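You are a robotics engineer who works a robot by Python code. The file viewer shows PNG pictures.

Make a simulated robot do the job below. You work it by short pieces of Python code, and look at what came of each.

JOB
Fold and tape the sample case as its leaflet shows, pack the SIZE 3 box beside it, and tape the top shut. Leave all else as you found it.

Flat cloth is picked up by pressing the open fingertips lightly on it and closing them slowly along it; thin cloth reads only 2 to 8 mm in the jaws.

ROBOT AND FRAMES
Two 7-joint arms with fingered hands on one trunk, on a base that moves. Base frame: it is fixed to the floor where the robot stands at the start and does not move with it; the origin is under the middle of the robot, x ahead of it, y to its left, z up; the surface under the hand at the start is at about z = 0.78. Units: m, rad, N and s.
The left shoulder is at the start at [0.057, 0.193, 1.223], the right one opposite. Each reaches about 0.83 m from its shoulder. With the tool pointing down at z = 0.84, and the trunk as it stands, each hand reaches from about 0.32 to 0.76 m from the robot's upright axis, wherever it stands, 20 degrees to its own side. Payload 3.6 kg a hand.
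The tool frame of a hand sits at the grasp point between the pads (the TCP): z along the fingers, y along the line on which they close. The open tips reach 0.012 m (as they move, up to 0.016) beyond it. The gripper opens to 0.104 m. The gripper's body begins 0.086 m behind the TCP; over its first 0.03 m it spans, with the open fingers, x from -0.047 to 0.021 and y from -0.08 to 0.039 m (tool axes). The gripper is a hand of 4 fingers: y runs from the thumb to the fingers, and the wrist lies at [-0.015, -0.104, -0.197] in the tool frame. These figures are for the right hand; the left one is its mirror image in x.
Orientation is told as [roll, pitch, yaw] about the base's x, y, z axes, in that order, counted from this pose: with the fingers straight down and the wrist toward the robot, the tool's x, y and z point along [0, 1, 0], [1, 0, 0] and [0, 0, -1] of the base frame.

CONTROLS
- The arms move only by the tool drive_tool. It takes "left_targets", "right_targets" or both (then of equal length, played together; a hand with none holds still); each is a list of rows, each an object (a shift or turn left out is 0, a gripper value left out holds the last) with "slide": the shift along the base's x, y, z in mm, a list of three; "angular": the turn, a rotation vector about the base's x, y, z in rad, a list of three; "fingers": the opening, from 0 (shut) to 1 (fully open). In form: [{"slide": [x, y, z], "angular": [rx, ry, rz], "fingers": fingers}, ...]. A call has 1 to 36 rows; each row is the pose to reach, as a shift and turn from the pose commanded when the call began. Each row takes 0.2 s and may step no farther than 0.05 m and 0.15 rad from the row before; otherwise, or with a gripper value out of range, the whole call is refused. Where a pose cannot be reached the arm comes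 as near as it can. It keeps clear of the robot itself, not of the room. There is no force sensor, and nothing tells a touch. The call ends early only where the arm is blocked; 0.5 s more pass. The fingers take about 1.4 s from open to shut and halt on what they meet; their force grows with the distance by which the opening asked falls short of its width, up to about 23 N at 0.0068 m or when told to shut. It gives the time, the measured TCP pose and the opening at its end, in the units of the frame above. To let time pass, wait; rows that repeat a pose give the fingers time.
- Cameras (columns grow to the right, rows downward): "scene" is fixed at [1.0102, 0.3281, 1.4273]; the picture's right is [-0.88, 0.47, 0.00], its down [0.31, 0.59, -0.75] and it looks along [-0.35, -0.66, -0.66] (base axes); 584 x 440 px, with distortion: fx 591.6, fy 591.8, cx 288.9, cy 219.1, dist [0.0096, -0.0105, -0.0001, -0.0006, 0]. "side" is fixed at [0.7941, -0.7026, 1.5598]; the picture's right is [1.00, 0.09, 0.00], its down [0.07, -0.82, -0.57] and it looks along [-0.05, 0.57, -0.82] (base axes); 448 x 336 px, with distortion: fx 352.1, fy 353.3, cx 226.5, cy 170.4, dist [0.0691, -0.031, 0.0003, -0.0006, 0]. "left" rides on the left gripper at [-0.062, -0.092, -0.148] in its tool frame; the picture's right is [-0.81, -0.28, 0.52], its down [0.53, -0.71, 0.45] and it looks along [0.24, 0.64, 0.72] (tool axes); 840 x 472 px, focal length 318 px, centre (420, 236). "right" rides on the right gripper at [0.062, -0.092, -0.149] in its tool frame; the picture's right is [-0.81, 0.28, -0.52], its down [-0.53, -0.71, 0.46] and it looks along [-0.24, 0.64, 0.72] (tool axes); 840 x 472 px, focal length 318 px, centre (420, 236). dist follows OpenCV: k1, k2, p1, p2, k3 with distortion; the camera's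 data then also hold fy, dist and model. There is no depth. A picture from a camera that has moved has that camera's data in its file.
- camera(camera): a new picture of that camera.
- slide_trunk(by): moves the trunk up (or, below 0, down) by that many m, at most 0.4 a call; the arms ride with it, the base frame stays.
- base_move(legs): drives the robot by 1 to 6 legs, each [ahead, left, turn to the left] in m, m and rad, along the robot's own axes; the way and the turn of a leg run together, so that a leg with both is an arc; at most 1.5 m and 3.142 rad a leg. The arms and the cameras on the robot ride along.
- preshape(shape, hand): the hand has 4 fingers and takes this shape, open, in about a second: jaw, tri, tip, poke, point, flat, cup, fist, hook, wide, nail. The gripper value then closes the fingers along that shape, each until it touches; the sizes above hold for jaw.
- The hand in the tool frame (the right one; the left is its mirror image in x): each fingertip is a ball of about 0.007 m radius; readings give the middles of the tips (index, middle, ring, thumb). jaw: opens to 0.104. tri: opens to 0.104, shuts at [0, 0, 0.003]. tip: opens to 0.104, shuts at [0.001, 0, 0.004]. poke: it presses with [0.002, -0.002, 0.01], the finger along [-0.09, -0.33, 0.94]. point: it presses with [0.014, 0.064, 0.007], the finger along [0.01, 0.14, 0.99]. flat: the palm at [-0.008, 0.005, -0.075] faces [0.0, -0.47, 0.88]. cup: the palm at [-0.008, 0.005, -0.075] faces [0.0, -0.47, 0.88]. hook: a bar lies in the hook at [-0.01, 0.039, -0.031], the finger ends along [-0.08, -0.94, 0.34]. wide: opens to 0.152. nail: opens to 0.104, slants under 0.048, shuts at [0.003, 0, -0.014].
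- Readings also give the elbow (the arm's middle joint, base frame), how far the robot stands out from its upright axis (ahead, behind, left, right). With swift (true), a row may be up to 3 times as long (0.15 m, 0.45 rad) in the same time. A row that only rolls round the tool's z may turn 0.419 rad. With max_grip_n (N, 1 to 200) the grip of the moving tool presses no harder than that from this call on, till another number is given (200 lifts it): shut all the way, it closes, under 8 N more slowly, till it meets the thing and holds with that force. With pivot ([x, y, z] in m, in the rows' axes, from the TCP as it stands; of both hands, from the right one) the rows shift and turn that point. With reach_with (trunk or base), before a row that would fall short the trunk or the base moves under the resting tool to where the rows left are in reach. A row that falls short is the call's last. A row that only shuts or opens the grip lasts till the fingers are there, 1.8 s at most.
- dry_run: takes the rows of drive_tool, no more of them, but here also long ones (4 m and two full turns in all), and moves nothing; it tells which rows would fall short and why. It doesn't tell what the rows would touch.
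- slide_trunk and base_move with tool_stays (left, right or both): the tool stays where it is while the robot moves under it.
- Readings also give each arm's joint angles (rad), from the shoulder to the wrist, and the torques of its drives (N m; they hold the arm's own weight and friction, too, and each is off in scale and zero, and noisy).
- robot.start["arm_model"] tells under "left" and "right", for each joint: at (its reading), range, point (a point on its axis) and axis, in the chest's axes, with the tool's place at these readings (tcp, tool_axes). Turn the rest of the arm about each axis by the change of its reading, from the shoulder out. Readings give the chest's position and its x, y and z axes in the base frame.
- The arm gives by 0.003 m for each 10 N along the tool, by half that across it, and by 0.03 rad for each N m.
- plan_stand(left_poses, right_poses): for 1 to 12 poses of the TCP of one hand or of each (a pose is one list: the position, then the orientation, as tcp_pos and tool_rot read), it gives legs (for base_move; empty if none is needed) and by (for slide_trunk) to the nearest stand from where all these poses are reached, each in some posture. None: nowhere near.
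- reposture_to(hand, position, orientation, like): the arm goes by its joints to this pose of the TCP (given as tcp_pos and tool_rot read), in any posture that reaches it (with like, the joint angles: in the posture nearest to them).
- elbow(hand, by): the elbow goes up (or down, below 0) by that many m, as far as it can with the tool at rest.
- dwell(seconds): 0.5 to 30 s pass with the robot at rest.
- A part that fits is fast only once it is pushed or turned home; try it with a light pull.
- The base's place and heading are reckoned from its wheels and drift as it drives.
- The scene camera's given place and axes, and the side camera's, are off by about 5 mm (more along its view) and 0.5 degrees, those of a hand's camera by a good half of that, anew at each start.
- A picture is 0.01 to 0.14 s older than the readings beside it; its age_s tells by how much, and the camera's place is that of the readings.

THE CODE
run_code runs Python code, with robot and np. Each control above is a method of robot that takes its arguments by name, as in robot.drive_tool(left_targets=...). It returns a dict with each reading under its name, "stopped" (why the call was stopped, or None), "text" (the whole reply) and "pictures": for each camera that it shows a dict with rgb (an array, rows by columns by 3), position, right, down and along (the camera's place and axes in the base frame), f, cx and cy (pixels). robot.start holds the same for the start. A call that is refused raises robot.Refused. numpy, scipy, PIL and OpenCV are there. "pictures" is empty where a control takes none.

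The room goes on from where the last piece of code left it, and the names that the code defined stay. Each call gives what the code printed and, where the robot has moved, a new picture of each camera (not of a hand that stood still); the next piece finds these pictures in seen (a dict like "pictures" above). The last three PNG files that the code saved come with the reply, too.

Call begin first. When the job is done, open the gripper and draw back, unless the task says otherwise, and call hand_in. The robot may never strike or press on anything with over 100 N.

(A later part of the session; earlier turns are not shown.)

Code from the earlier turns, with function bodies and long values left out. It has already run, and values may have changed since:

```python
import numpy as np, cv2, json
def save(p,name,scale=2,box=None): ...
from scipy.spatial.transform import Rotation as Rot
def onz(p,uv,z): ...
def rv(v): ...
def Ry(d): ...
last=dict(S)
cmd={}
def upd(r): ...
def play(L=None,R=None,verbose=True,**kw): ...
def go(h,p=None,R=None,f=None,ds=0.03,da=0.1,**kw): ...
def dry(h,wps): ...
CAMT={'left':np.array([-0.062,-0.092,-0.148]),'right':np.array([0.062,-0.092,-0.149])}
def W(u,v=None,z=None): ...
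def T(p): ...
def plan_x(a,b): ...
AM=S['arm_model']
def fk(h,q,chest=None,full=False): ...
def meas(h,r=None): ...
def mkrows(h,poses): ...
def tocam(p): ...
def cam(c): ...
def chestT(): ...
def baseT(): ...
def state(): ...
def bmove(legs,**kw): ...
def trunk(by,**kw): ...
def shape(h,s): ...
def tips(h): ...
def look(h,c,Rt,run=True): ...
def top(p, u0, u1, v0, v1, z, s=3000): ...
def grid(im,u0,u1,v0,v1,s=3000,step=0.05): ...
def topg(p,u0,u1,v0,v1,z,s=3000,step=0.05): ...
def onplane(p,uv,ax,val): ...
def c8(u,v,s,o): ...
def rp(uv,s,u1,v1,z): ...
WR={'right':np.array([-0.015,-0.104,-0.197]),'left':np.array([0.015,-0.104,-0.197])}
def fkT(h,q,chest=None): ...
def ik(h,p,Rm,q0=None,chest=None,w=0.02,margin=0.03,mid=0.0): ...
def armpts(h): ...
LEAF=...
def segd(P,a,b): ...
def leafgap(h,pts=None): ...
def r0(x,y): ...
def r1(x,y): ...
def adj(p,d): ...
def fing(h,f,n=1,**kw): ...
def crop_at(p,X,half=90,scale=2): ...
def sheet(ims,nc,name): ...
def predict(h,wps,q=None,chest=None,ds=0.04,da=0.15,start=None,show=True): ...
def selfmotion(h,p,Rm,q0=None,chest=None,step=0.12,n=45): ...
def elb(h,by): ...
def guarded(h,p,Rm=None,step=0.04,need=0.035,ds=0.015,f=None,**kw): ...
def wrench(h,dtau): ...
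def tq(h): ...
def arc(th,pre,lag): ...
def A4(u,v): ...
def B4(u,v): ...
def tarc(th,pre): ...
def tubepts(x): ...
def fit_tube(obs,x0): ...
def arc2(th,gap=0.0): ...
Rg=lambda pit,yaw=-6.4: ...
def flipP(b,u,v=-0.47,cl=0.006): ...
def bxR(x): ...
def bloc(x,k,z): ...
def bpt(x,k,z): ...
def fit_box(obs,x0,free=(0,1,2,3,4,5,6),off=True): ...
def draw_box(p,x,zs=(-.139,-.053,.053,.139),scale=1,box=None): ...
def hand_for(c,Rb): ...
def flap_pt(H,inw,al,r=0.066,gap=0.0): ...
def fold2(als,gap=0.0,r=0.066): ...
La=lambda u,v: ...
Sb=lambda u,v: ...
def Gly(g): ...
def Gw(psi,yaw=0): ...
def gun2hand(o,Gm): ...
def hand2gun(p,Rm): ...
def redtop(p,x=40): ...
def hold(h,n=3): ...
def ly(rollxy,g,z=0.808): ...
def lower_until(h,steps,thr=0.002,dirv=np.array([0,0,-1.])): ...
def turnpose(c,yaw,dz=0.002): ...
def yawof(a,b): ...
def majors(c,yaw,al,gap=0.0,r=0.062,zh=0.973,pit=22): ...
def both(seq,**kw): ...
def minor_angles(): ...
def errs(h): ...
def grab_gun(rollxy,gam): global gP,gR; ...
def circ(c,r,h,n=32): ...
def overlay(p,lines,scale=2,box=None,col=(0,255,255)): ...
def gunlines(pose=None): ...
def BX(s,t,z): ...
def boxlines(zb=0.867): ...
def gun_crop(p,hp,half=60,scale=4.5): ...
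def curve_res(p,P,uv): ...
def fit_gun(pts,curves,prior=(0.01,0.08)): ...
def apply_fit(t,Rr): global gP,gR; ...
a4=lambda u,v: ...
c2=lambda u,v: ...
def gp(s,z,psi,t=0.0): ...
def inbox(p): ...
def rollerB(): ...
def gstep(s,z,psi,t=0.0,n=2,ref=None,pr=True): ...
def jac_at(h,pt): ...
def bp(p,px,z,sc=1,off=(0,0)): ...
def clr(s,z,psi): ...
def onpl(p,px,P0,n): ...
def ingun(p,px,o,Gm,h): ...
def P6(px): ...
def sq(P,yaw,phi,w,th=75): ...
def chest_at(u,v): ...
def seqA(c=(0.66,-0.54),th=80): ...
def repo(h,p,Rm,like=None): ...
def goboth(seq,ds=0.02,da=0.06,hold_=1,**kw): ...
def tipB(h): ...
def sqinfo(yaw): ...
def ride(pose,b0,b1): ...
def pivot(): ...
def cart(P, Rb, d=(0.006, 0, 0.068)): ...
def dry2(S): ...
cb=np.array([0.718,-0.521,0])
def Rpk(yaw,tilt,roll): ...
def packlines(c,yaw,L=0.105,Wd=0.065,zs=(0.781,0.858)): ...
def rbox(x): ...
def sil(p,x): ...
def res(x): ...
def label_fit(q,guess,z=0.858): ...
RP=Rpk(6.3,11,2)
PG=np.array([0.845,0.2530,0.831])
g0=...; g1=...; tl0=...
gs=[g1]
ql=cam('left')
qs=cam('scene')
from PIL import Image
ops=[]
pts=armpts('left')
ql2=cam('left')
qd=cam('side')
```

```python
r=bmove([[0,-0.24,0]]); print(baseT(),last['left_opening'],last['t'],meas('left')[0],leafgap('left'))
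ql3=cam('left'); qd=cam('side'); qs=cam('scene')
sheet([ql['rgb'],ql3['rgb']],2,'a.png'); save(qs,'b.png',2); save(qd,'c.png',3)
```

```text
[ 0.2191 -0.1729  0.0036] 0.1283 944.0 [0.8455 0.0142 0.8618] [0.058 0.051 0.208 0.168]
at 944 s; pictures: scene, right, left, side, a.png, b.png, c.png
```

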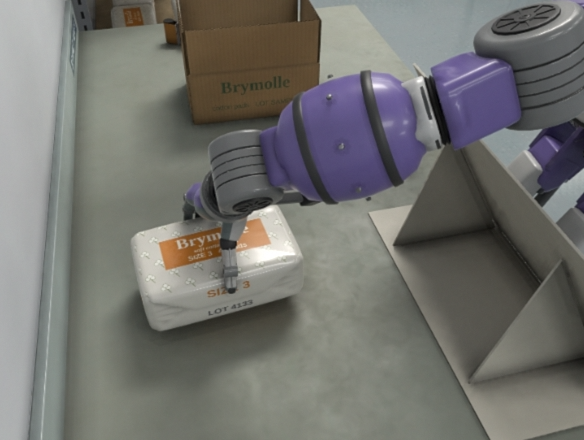

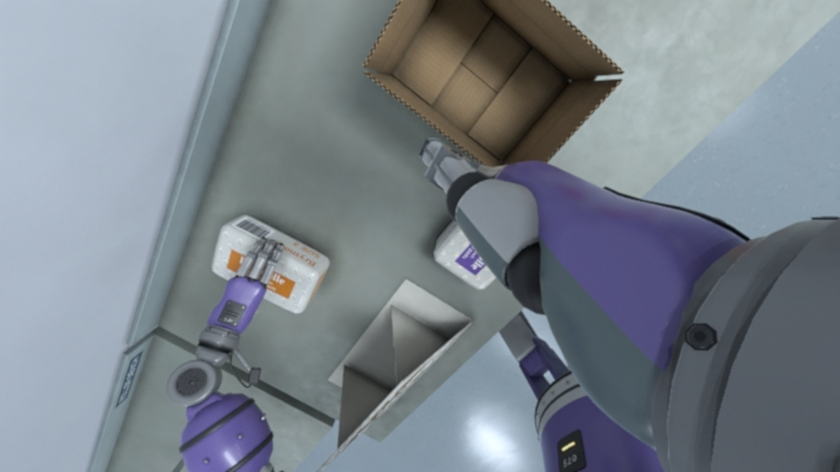

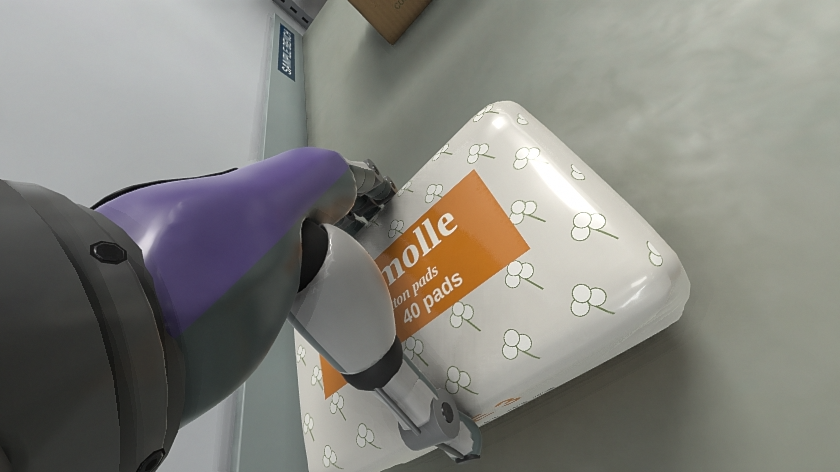

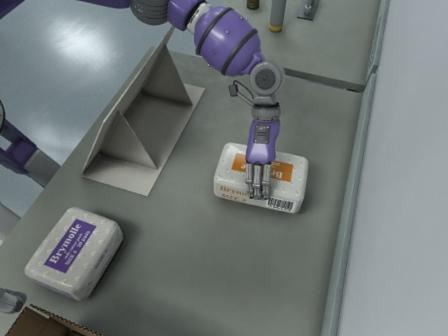

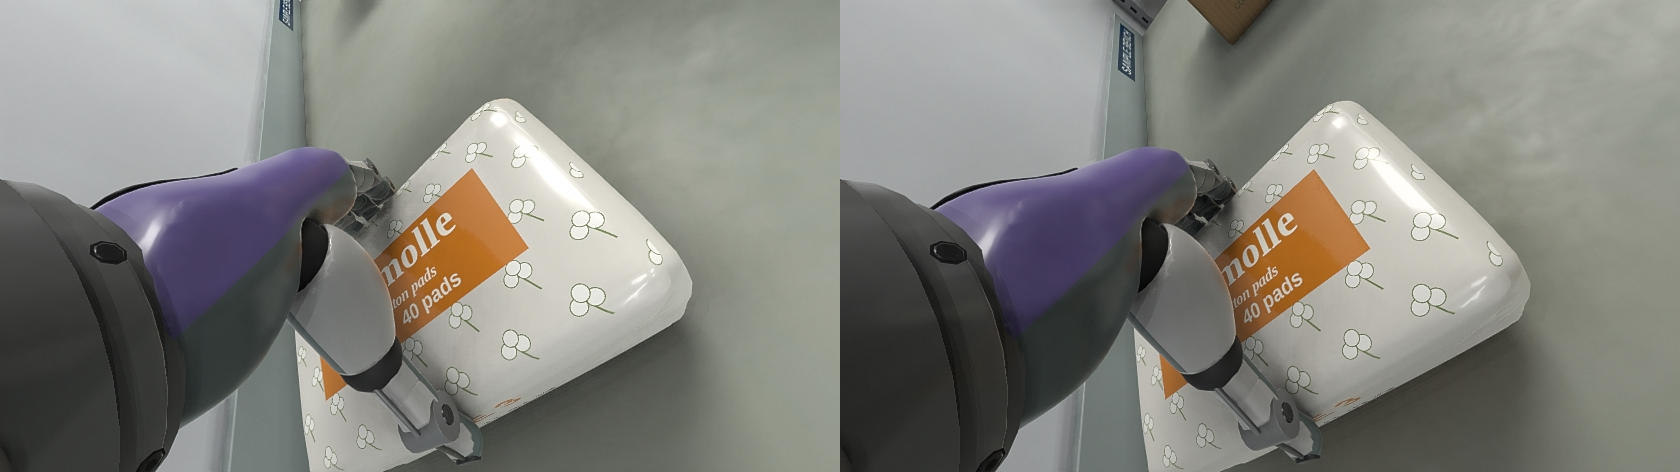

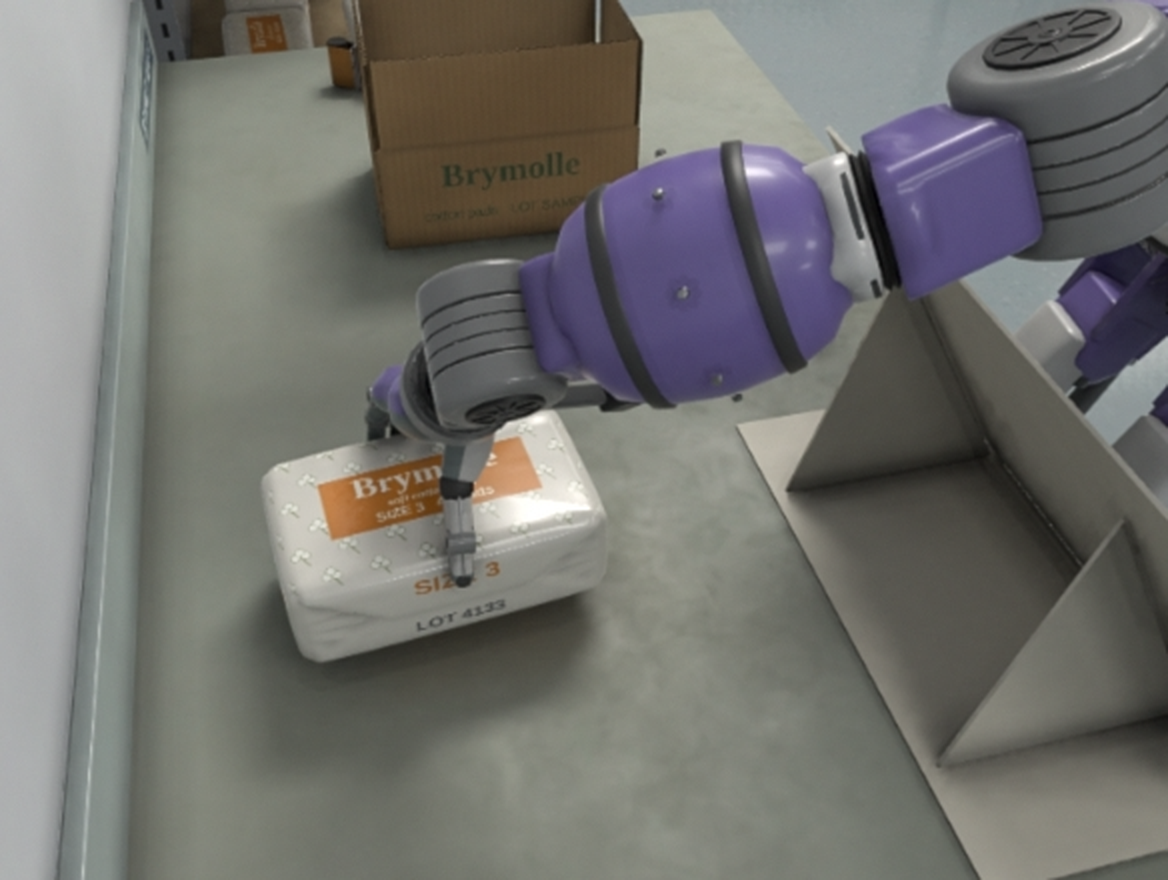

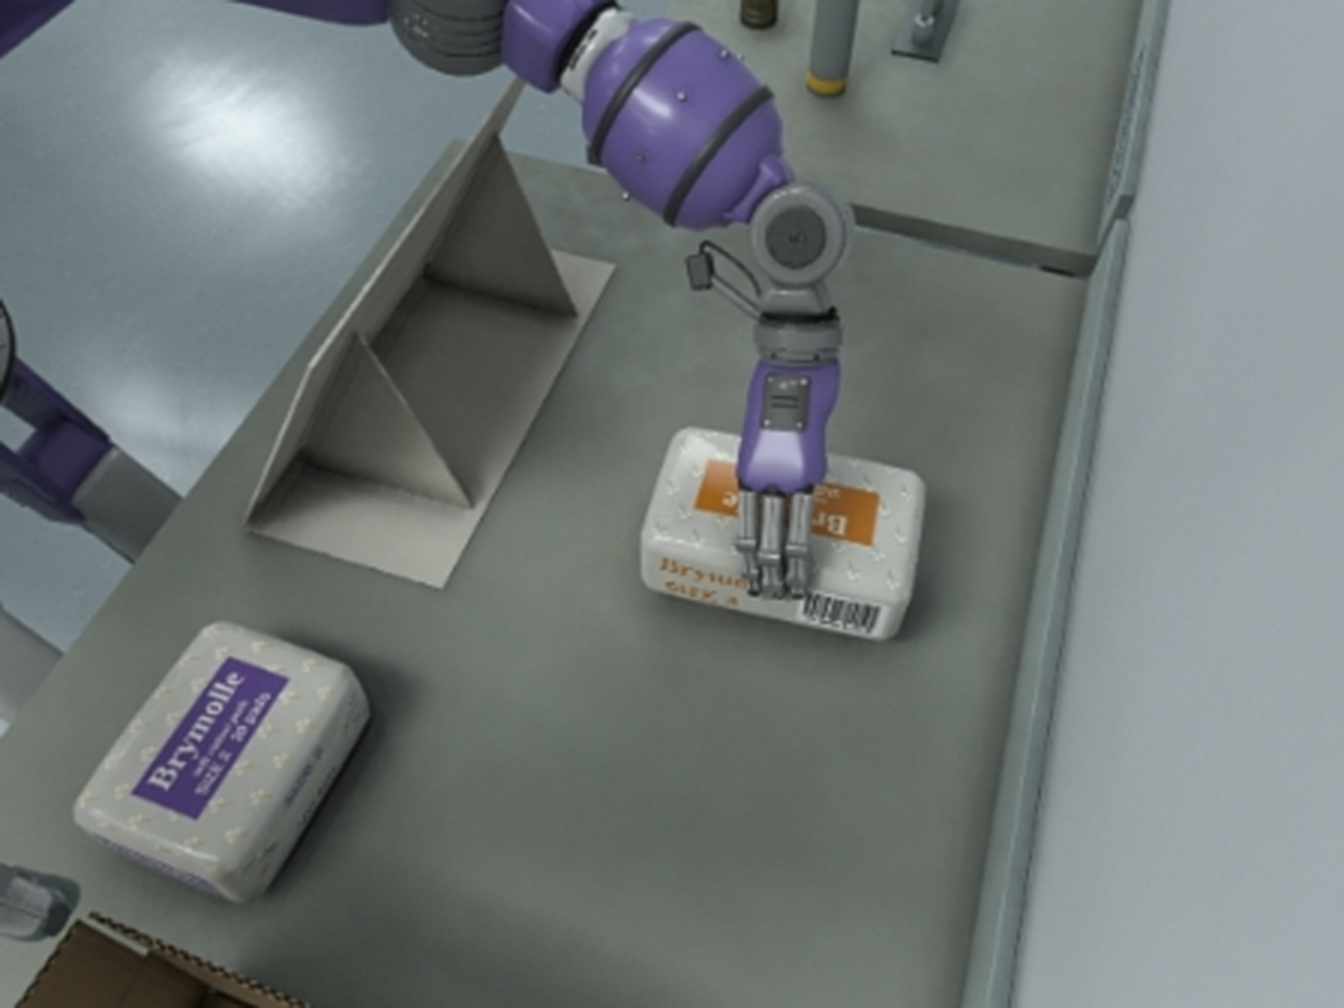

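```python
r=bmove([[0,-0.25,0]]); print(baseT(),last['left_opening'],last['t'],meas('left')[0],leafgap('left'))
ql3=cam('left'); qd=cam('side'); qs=cam('scene'); qr=cam('right')
sheet([ql['rgb'],ql3['rgb']],2,'a.png')
CL=cart(np.array([cb[0],cb[1],0.85]),Ry(-180),(0,0,0.069))
Image.fromarray(overlay(qr,CL,2)).save('b.png'); Image.fromarray(overlay(qs,CL,2)).save('c.png')
state()
```

```text
[ 0.2136 -0.4197  0.0006] 0.1286 946.6 [ 0.8459 -0.2337  0.8624] [0.057 0.05  0.21  0.172]
left [ 0.8459 -0.2337  0.8624] [ 10.7   2.2 -83.6] op 0.1286 wide q [ 1.73  0.5  -1.84  0.74  2.39 -0.9  -1.64] el [ 0.55 -0.1   1.17]
right [ 0.6818 -0.636   1.2491] [ 12.   64.8 -79.4] op 0.0 flat q [ 2.33  1.12 -1.48  1.62  2.14 -1.65  2.2 ] el [ 0.42 -0.88  1.3 ]
t 946.6 base [ 0.2136 -0.4197  0.0006] chest [ 0.2475 -0.4218  1.243 ] bow 21.4 trunk [-0.464, 0.072]
at 947 s; pictures: scene, right, left, side, a.png, b.png, c.png
```

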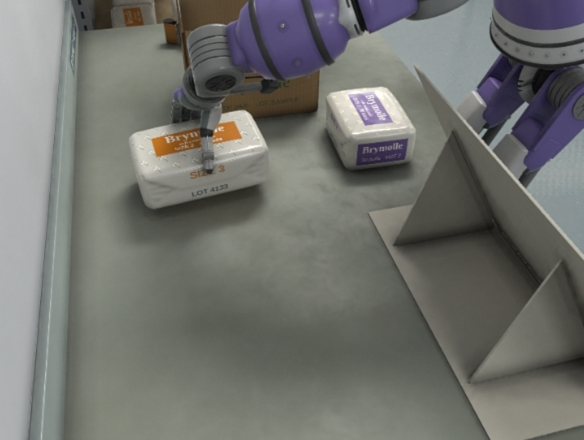

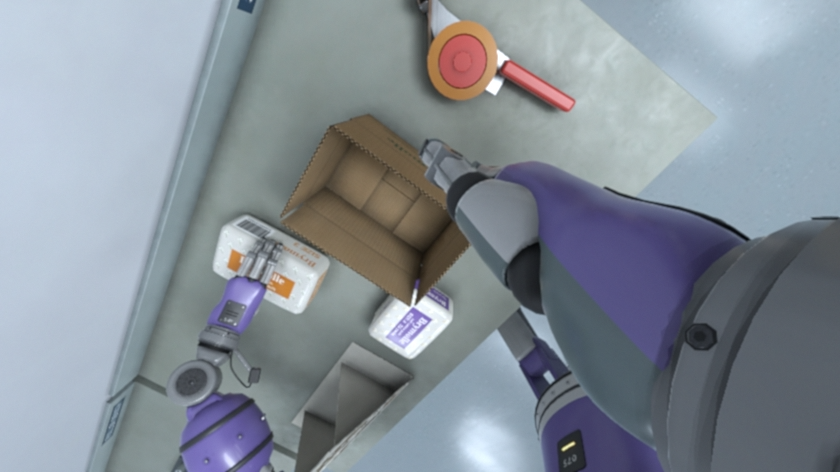

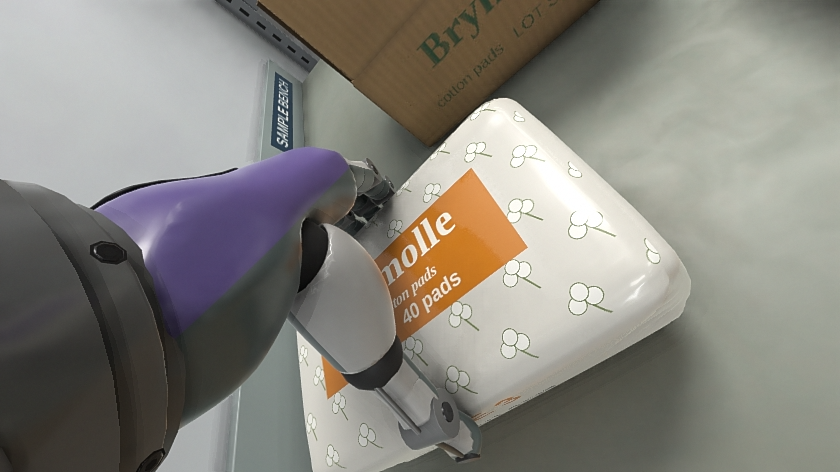

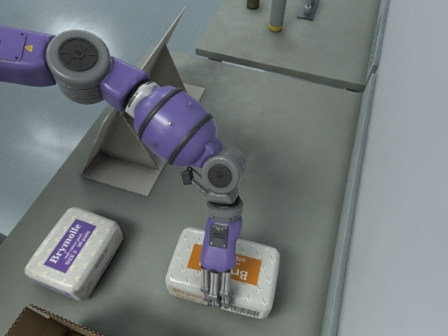

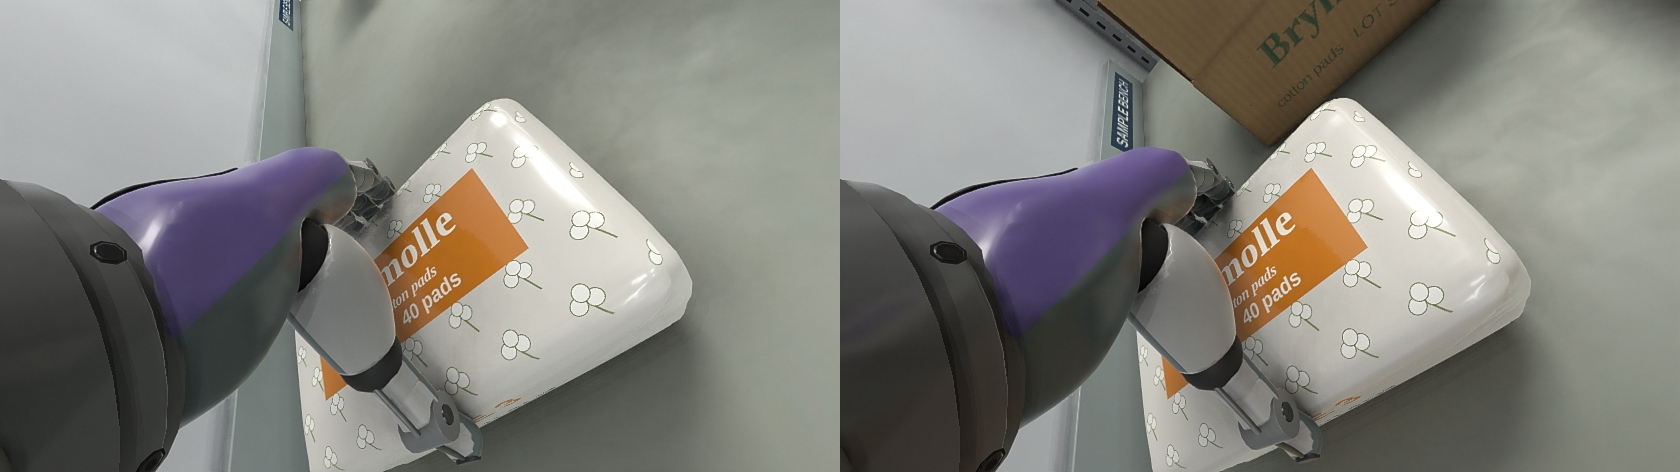

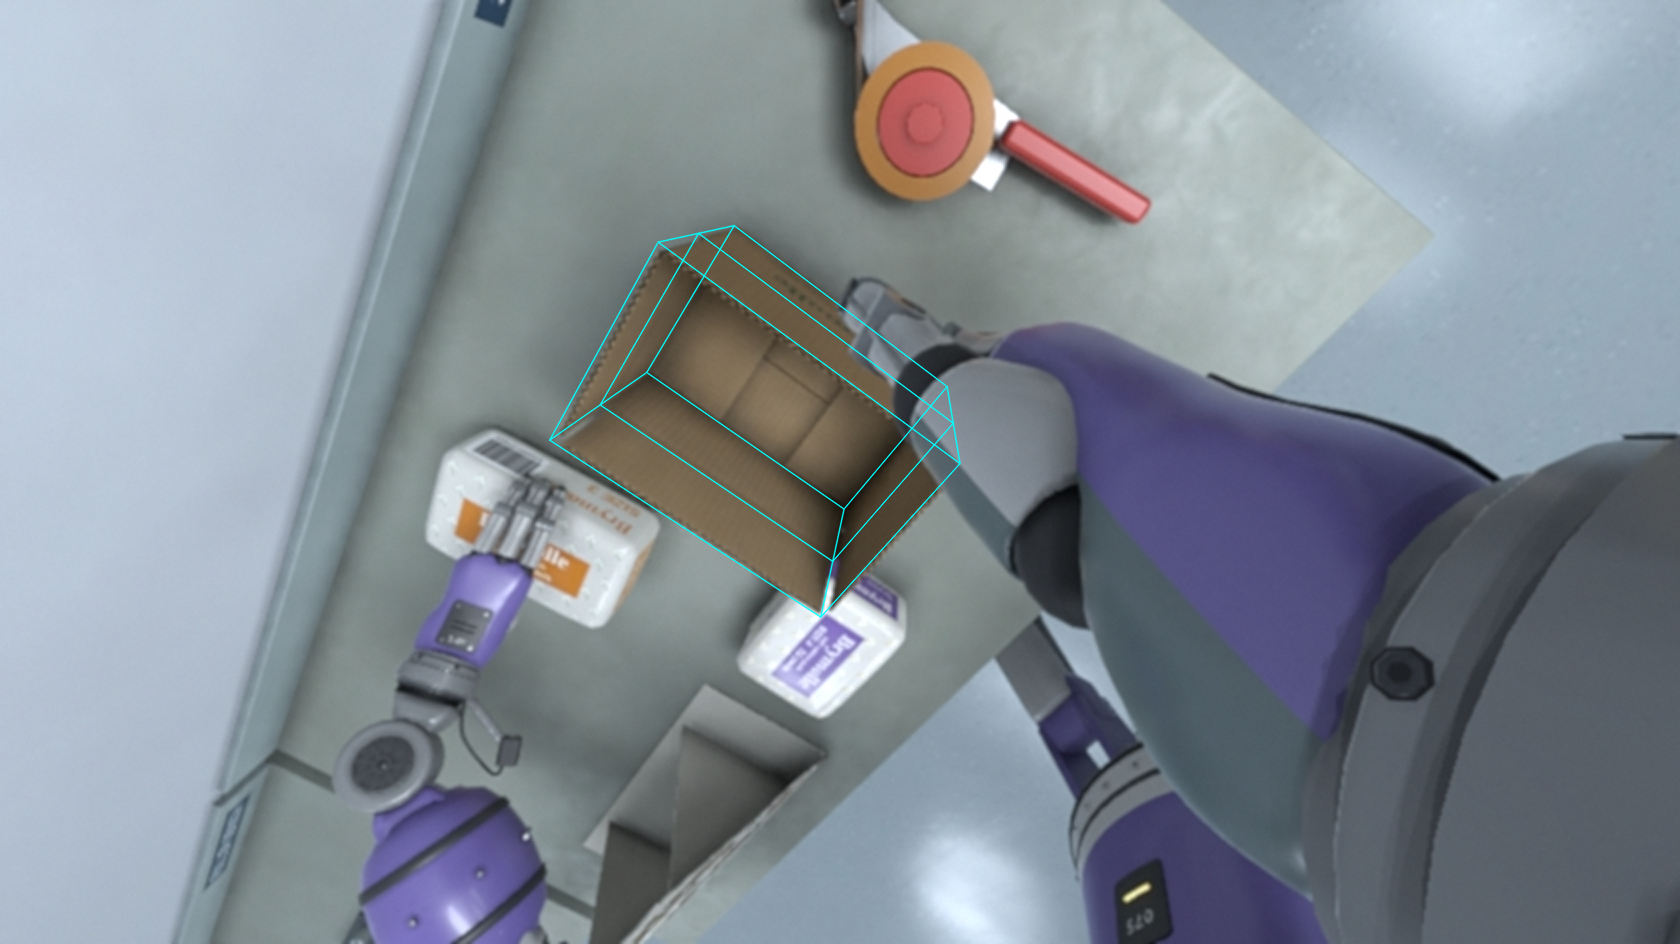

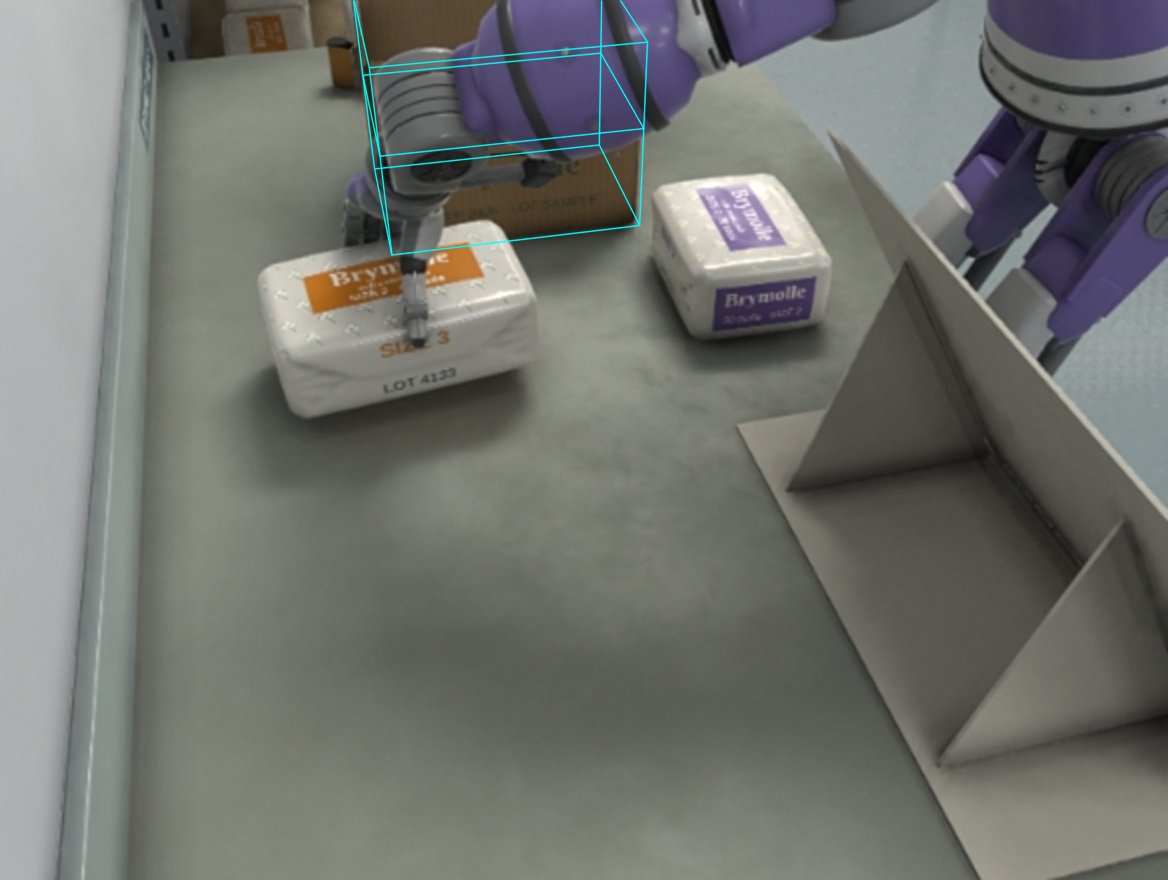

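```python
p,Rm=meas('left')
for z in(0.878,0.884,0.89):
    A=[onz(ql3,np.array(px),z) for px in[(471.5,168),(527,247),(327.5,398)]]
    print(z,np.round(A,4)[:,:2].tolist(),np.linalg.norm(A[0]-A[1]).round(4),np.linalg.norm(A[2]-A[1]).round(4),np.degrees(np.arctan2(*(A[2]-A[1])[[1,0]])).round(1),np.degrees(np.arctan2(*(A[1]-A[0])[[1,0]])).round(1),((A[0]+A[2])/2-p).round(4))
label_fit(qd,p,0.884); label_fit(qs,p,0.884)
ch=chest_at(0.214,-0.55)
q=predict('left',[([0.80,-0.24,0.90],Rpk(0,11,10)),([0.76,-0.26,1.07],Rpk(0,11,10))])
predict('left',[([0.718,-0.521,1.07],Rpk(0,11,10)),([0.718,-0.521,0.95],Rpk(0,11,10)),([0.718,-0.521,0.85],Rpk(0,11,10))],q=q,chest=ch,start=(np.array([0.76,-0.39,1.07]),Rpk(0,11,10)))
print(AM['left']['range'])
save(ql3,'a.png',2)
```

```text
0.878 [[0.7833, -0.2728], [0.7763, -0.2175], [0.9151, -0.1982]] 0.0557 0.1401 7.9 97.2 [ 0.0033 -0.0018  0.0156]
0.884 [[0.7816, -0.267], [0.7749, -0.2145], [0.9068, -0.1961]] 0.0529 0.1331 7.9 97.2 [-0.0018  0.0022  0.0216]
0.89 [[0.7798, -0.2612], [0.7735, -0.2114], [0.8984, -0.194]] 0.0502 0.1261 7.9 97.2 [-0.0068  0.0061  0.0276]
label 0.8999 -0.244 size 0.0486 0.0416 yaw -85.4
label 0.8073 -0.2476 size 0.0515 0.0427 yaw -83.9
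left [ 0.8  -0.24  0.9 ] err 0.000 q [ 1.95  0.65 -2.04  1.22  2.2  -0.79 -1.35] el [ 0.53 -0.06  1.23] wr [ 0.77 -0.17  1.11] leaf [0.089 0.074 0.184 0.133]
left [ 0.76 -0.26  1.07] err 0.000 q [ 2.36  0.76 -2.06  1.54  2.18 -0.97 -1.05] el [ 0.5  -0.03  1.32] wr [ 0.73 -0.19  1.28] leaf [0.141 0.115 0.184 0.131]
left [ 0.718 -0.521  1.07 ] err 0.000 q [ 2.43  0.52 -2.09  1.71  2.09 -0.78 -0.66] el [ 0.52 -0.23  1.35] wr [ 0.69 -0.45  1.28] leaf [0.23  0.23  0.299 0.281]
left [ 0.718 -0.521  0.95 ] err 0.000 q [ 2.23  0.46 -2.22  1.69  1.92 -0.54 -0.62] el [ 0.55 -0.24  1.3 ] wr [ 0.69 -0.45  1.16] leaf [0.22  0.222 0.328 0.317]
left [ 0.718 -0.521  0.85 ] err 0.000 q [ 2.03  0.38 -2.29  1.55  1.83 -0.38 -0.63] el [ 0.57 -0.26  1.24] wr [ 0.69 -0.45  1.06] leaf [0.18  0.184 0.31  0.314]
[[-1.15192, 2.96706], [-0.40143, 2.56563], [-2.56563, 2.56563], [0.03491, 2.51327], [-2.86234, 2.86234], [-2.00713, 2.00713], [-3.00197, 3.00197]]
at 947 s; pictures: a.png
```

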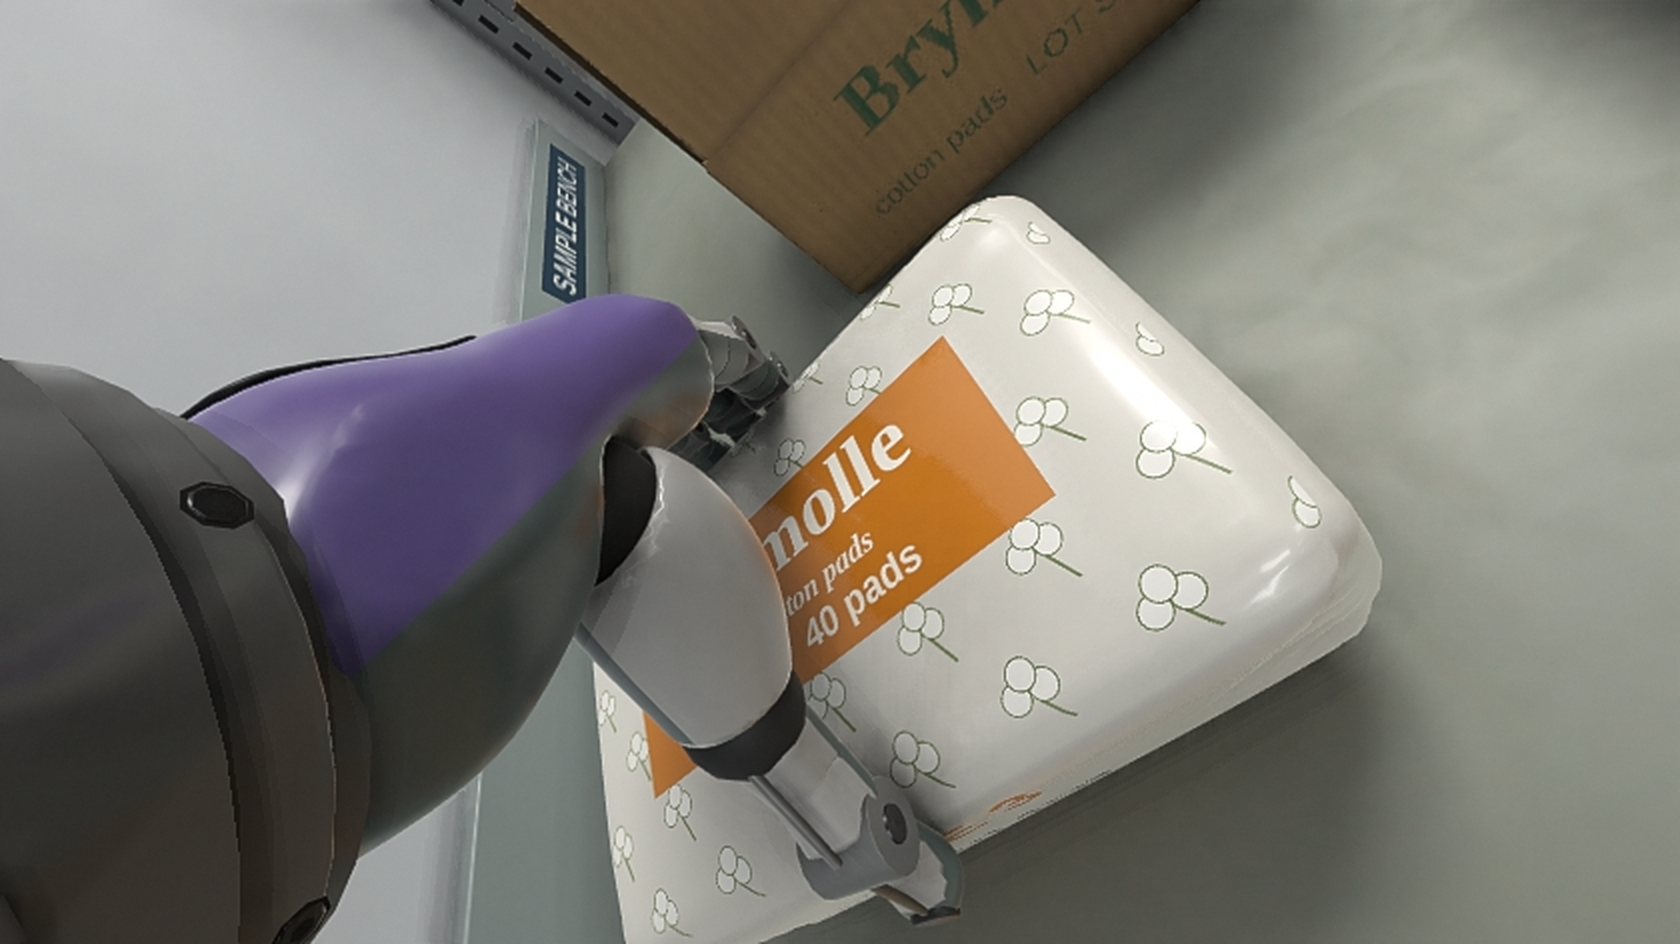

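```python
RI=Rpk(-1.2,11,10)
guarded('left',[0.79,-0.25,0.878],RI,ds=0.008)
upd(robot.dwell(seconds=1.5)); print(last['left_opening'])
ql4=cam('left'); qd=cam('side'); qs=cam('scene'); qr=cam('right')
sheet([ql3['rgb'],ql4['rgb']],2,'a.png'); save(qs,'b.png',4,(100,60,360,240))
```

```text
left at [ 0.7898 -0.2488  0.8781] gap [0.106 0.078 0.173 0.128] q [ 1.91  0.63 -2.04  1.23  2.18 -0.74 -1.35]
0.1291
at 951 s; pictures: scene, left, side, a.png, b.png
```

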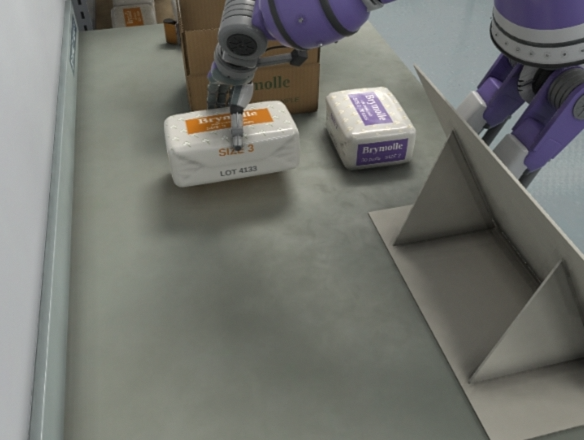

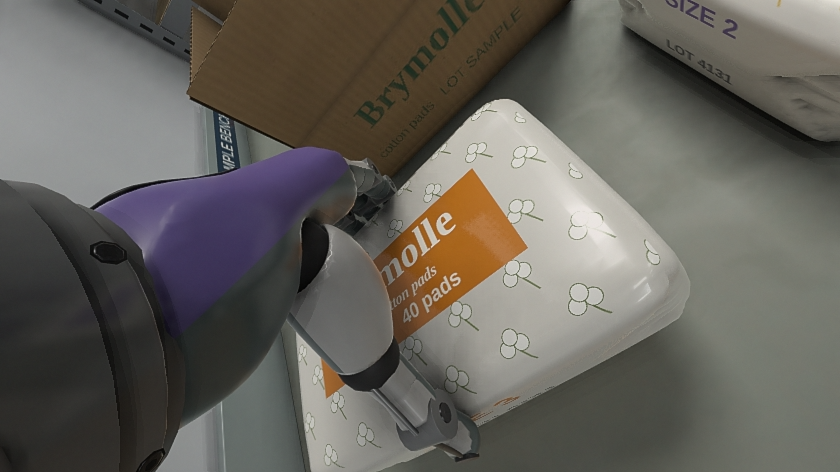

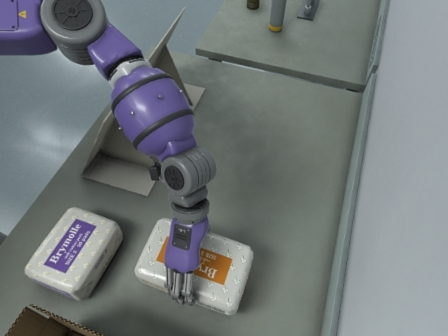

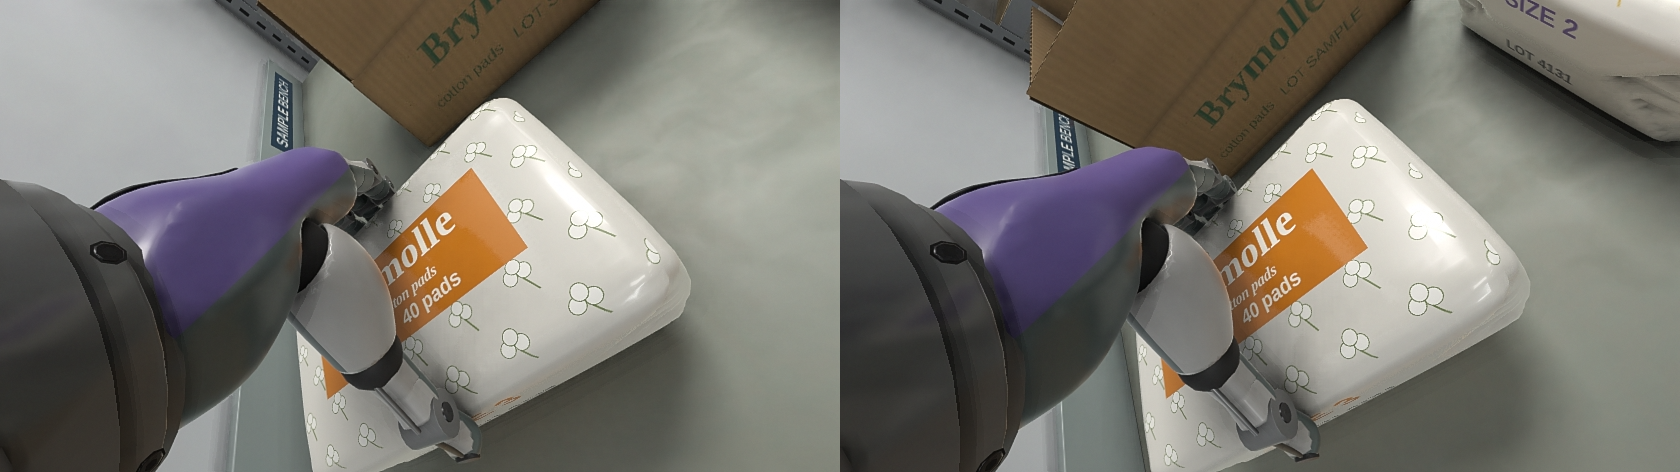

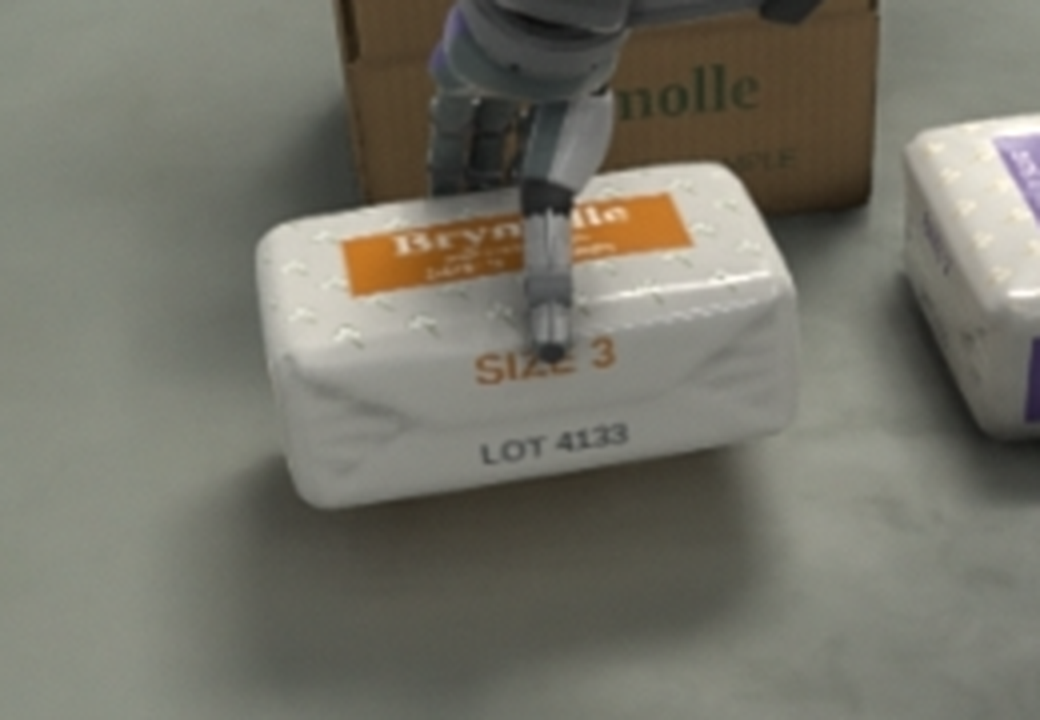

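```python
def smooth(h,p,Rm=None,vmax=0.012,f=None):
    p0,Ra=cmd[h]; Rm=Ra if Rm is None else Rm; p=np.array(p,float)
    w=Rot.from_matrix(Rm@Ra.T).as_rotvec(); n=max(2,int(np.ceil(max(np.linalg.norm(p-p0)/vmax,np.linalg.norm(w)/0.05)*1.57)))
    ts=0.5-0.5*np.cos(np.pi*np.arange(1,n+1)/n)
    return play(**{('L' if h=='left' else 'R'):[(p0+(p-p0)*t,rv(w*t)@Ra,f) for t in ts]})
smooth('left',[0.75,-0.27,1.075],RI,0.016)
qA=cam('left'); print(leafgap('left'))
pl=cmd['left']
r=bmove([[0,-0.125,0]]); print(baseT(),last['left_opening'])
ql4=cam('left'); qd=cam('side'); qs=cam('scene'); qr=cam('right')
Image.fromarray(overlay(qA,CL,2)).save('a.png');Image.fromarray(overlay(ql4,CL,2)).save('b.png');Image.fromarray(overlay(qr,CL,2)).save('c.png')
```

```text
left at [ 0.7506 -0.269   1.0745] err mm [ 0.6  1.  -0.5] deg [-0.2  0.2  0.3] op 0.1294
[0.217 0.205 0.194 0.191]
[ 0.2153 -0.5447 -0.0024] 0.1288
at 957 s; pictures: scene, right, left, side, a.png, b.png, c.png
```

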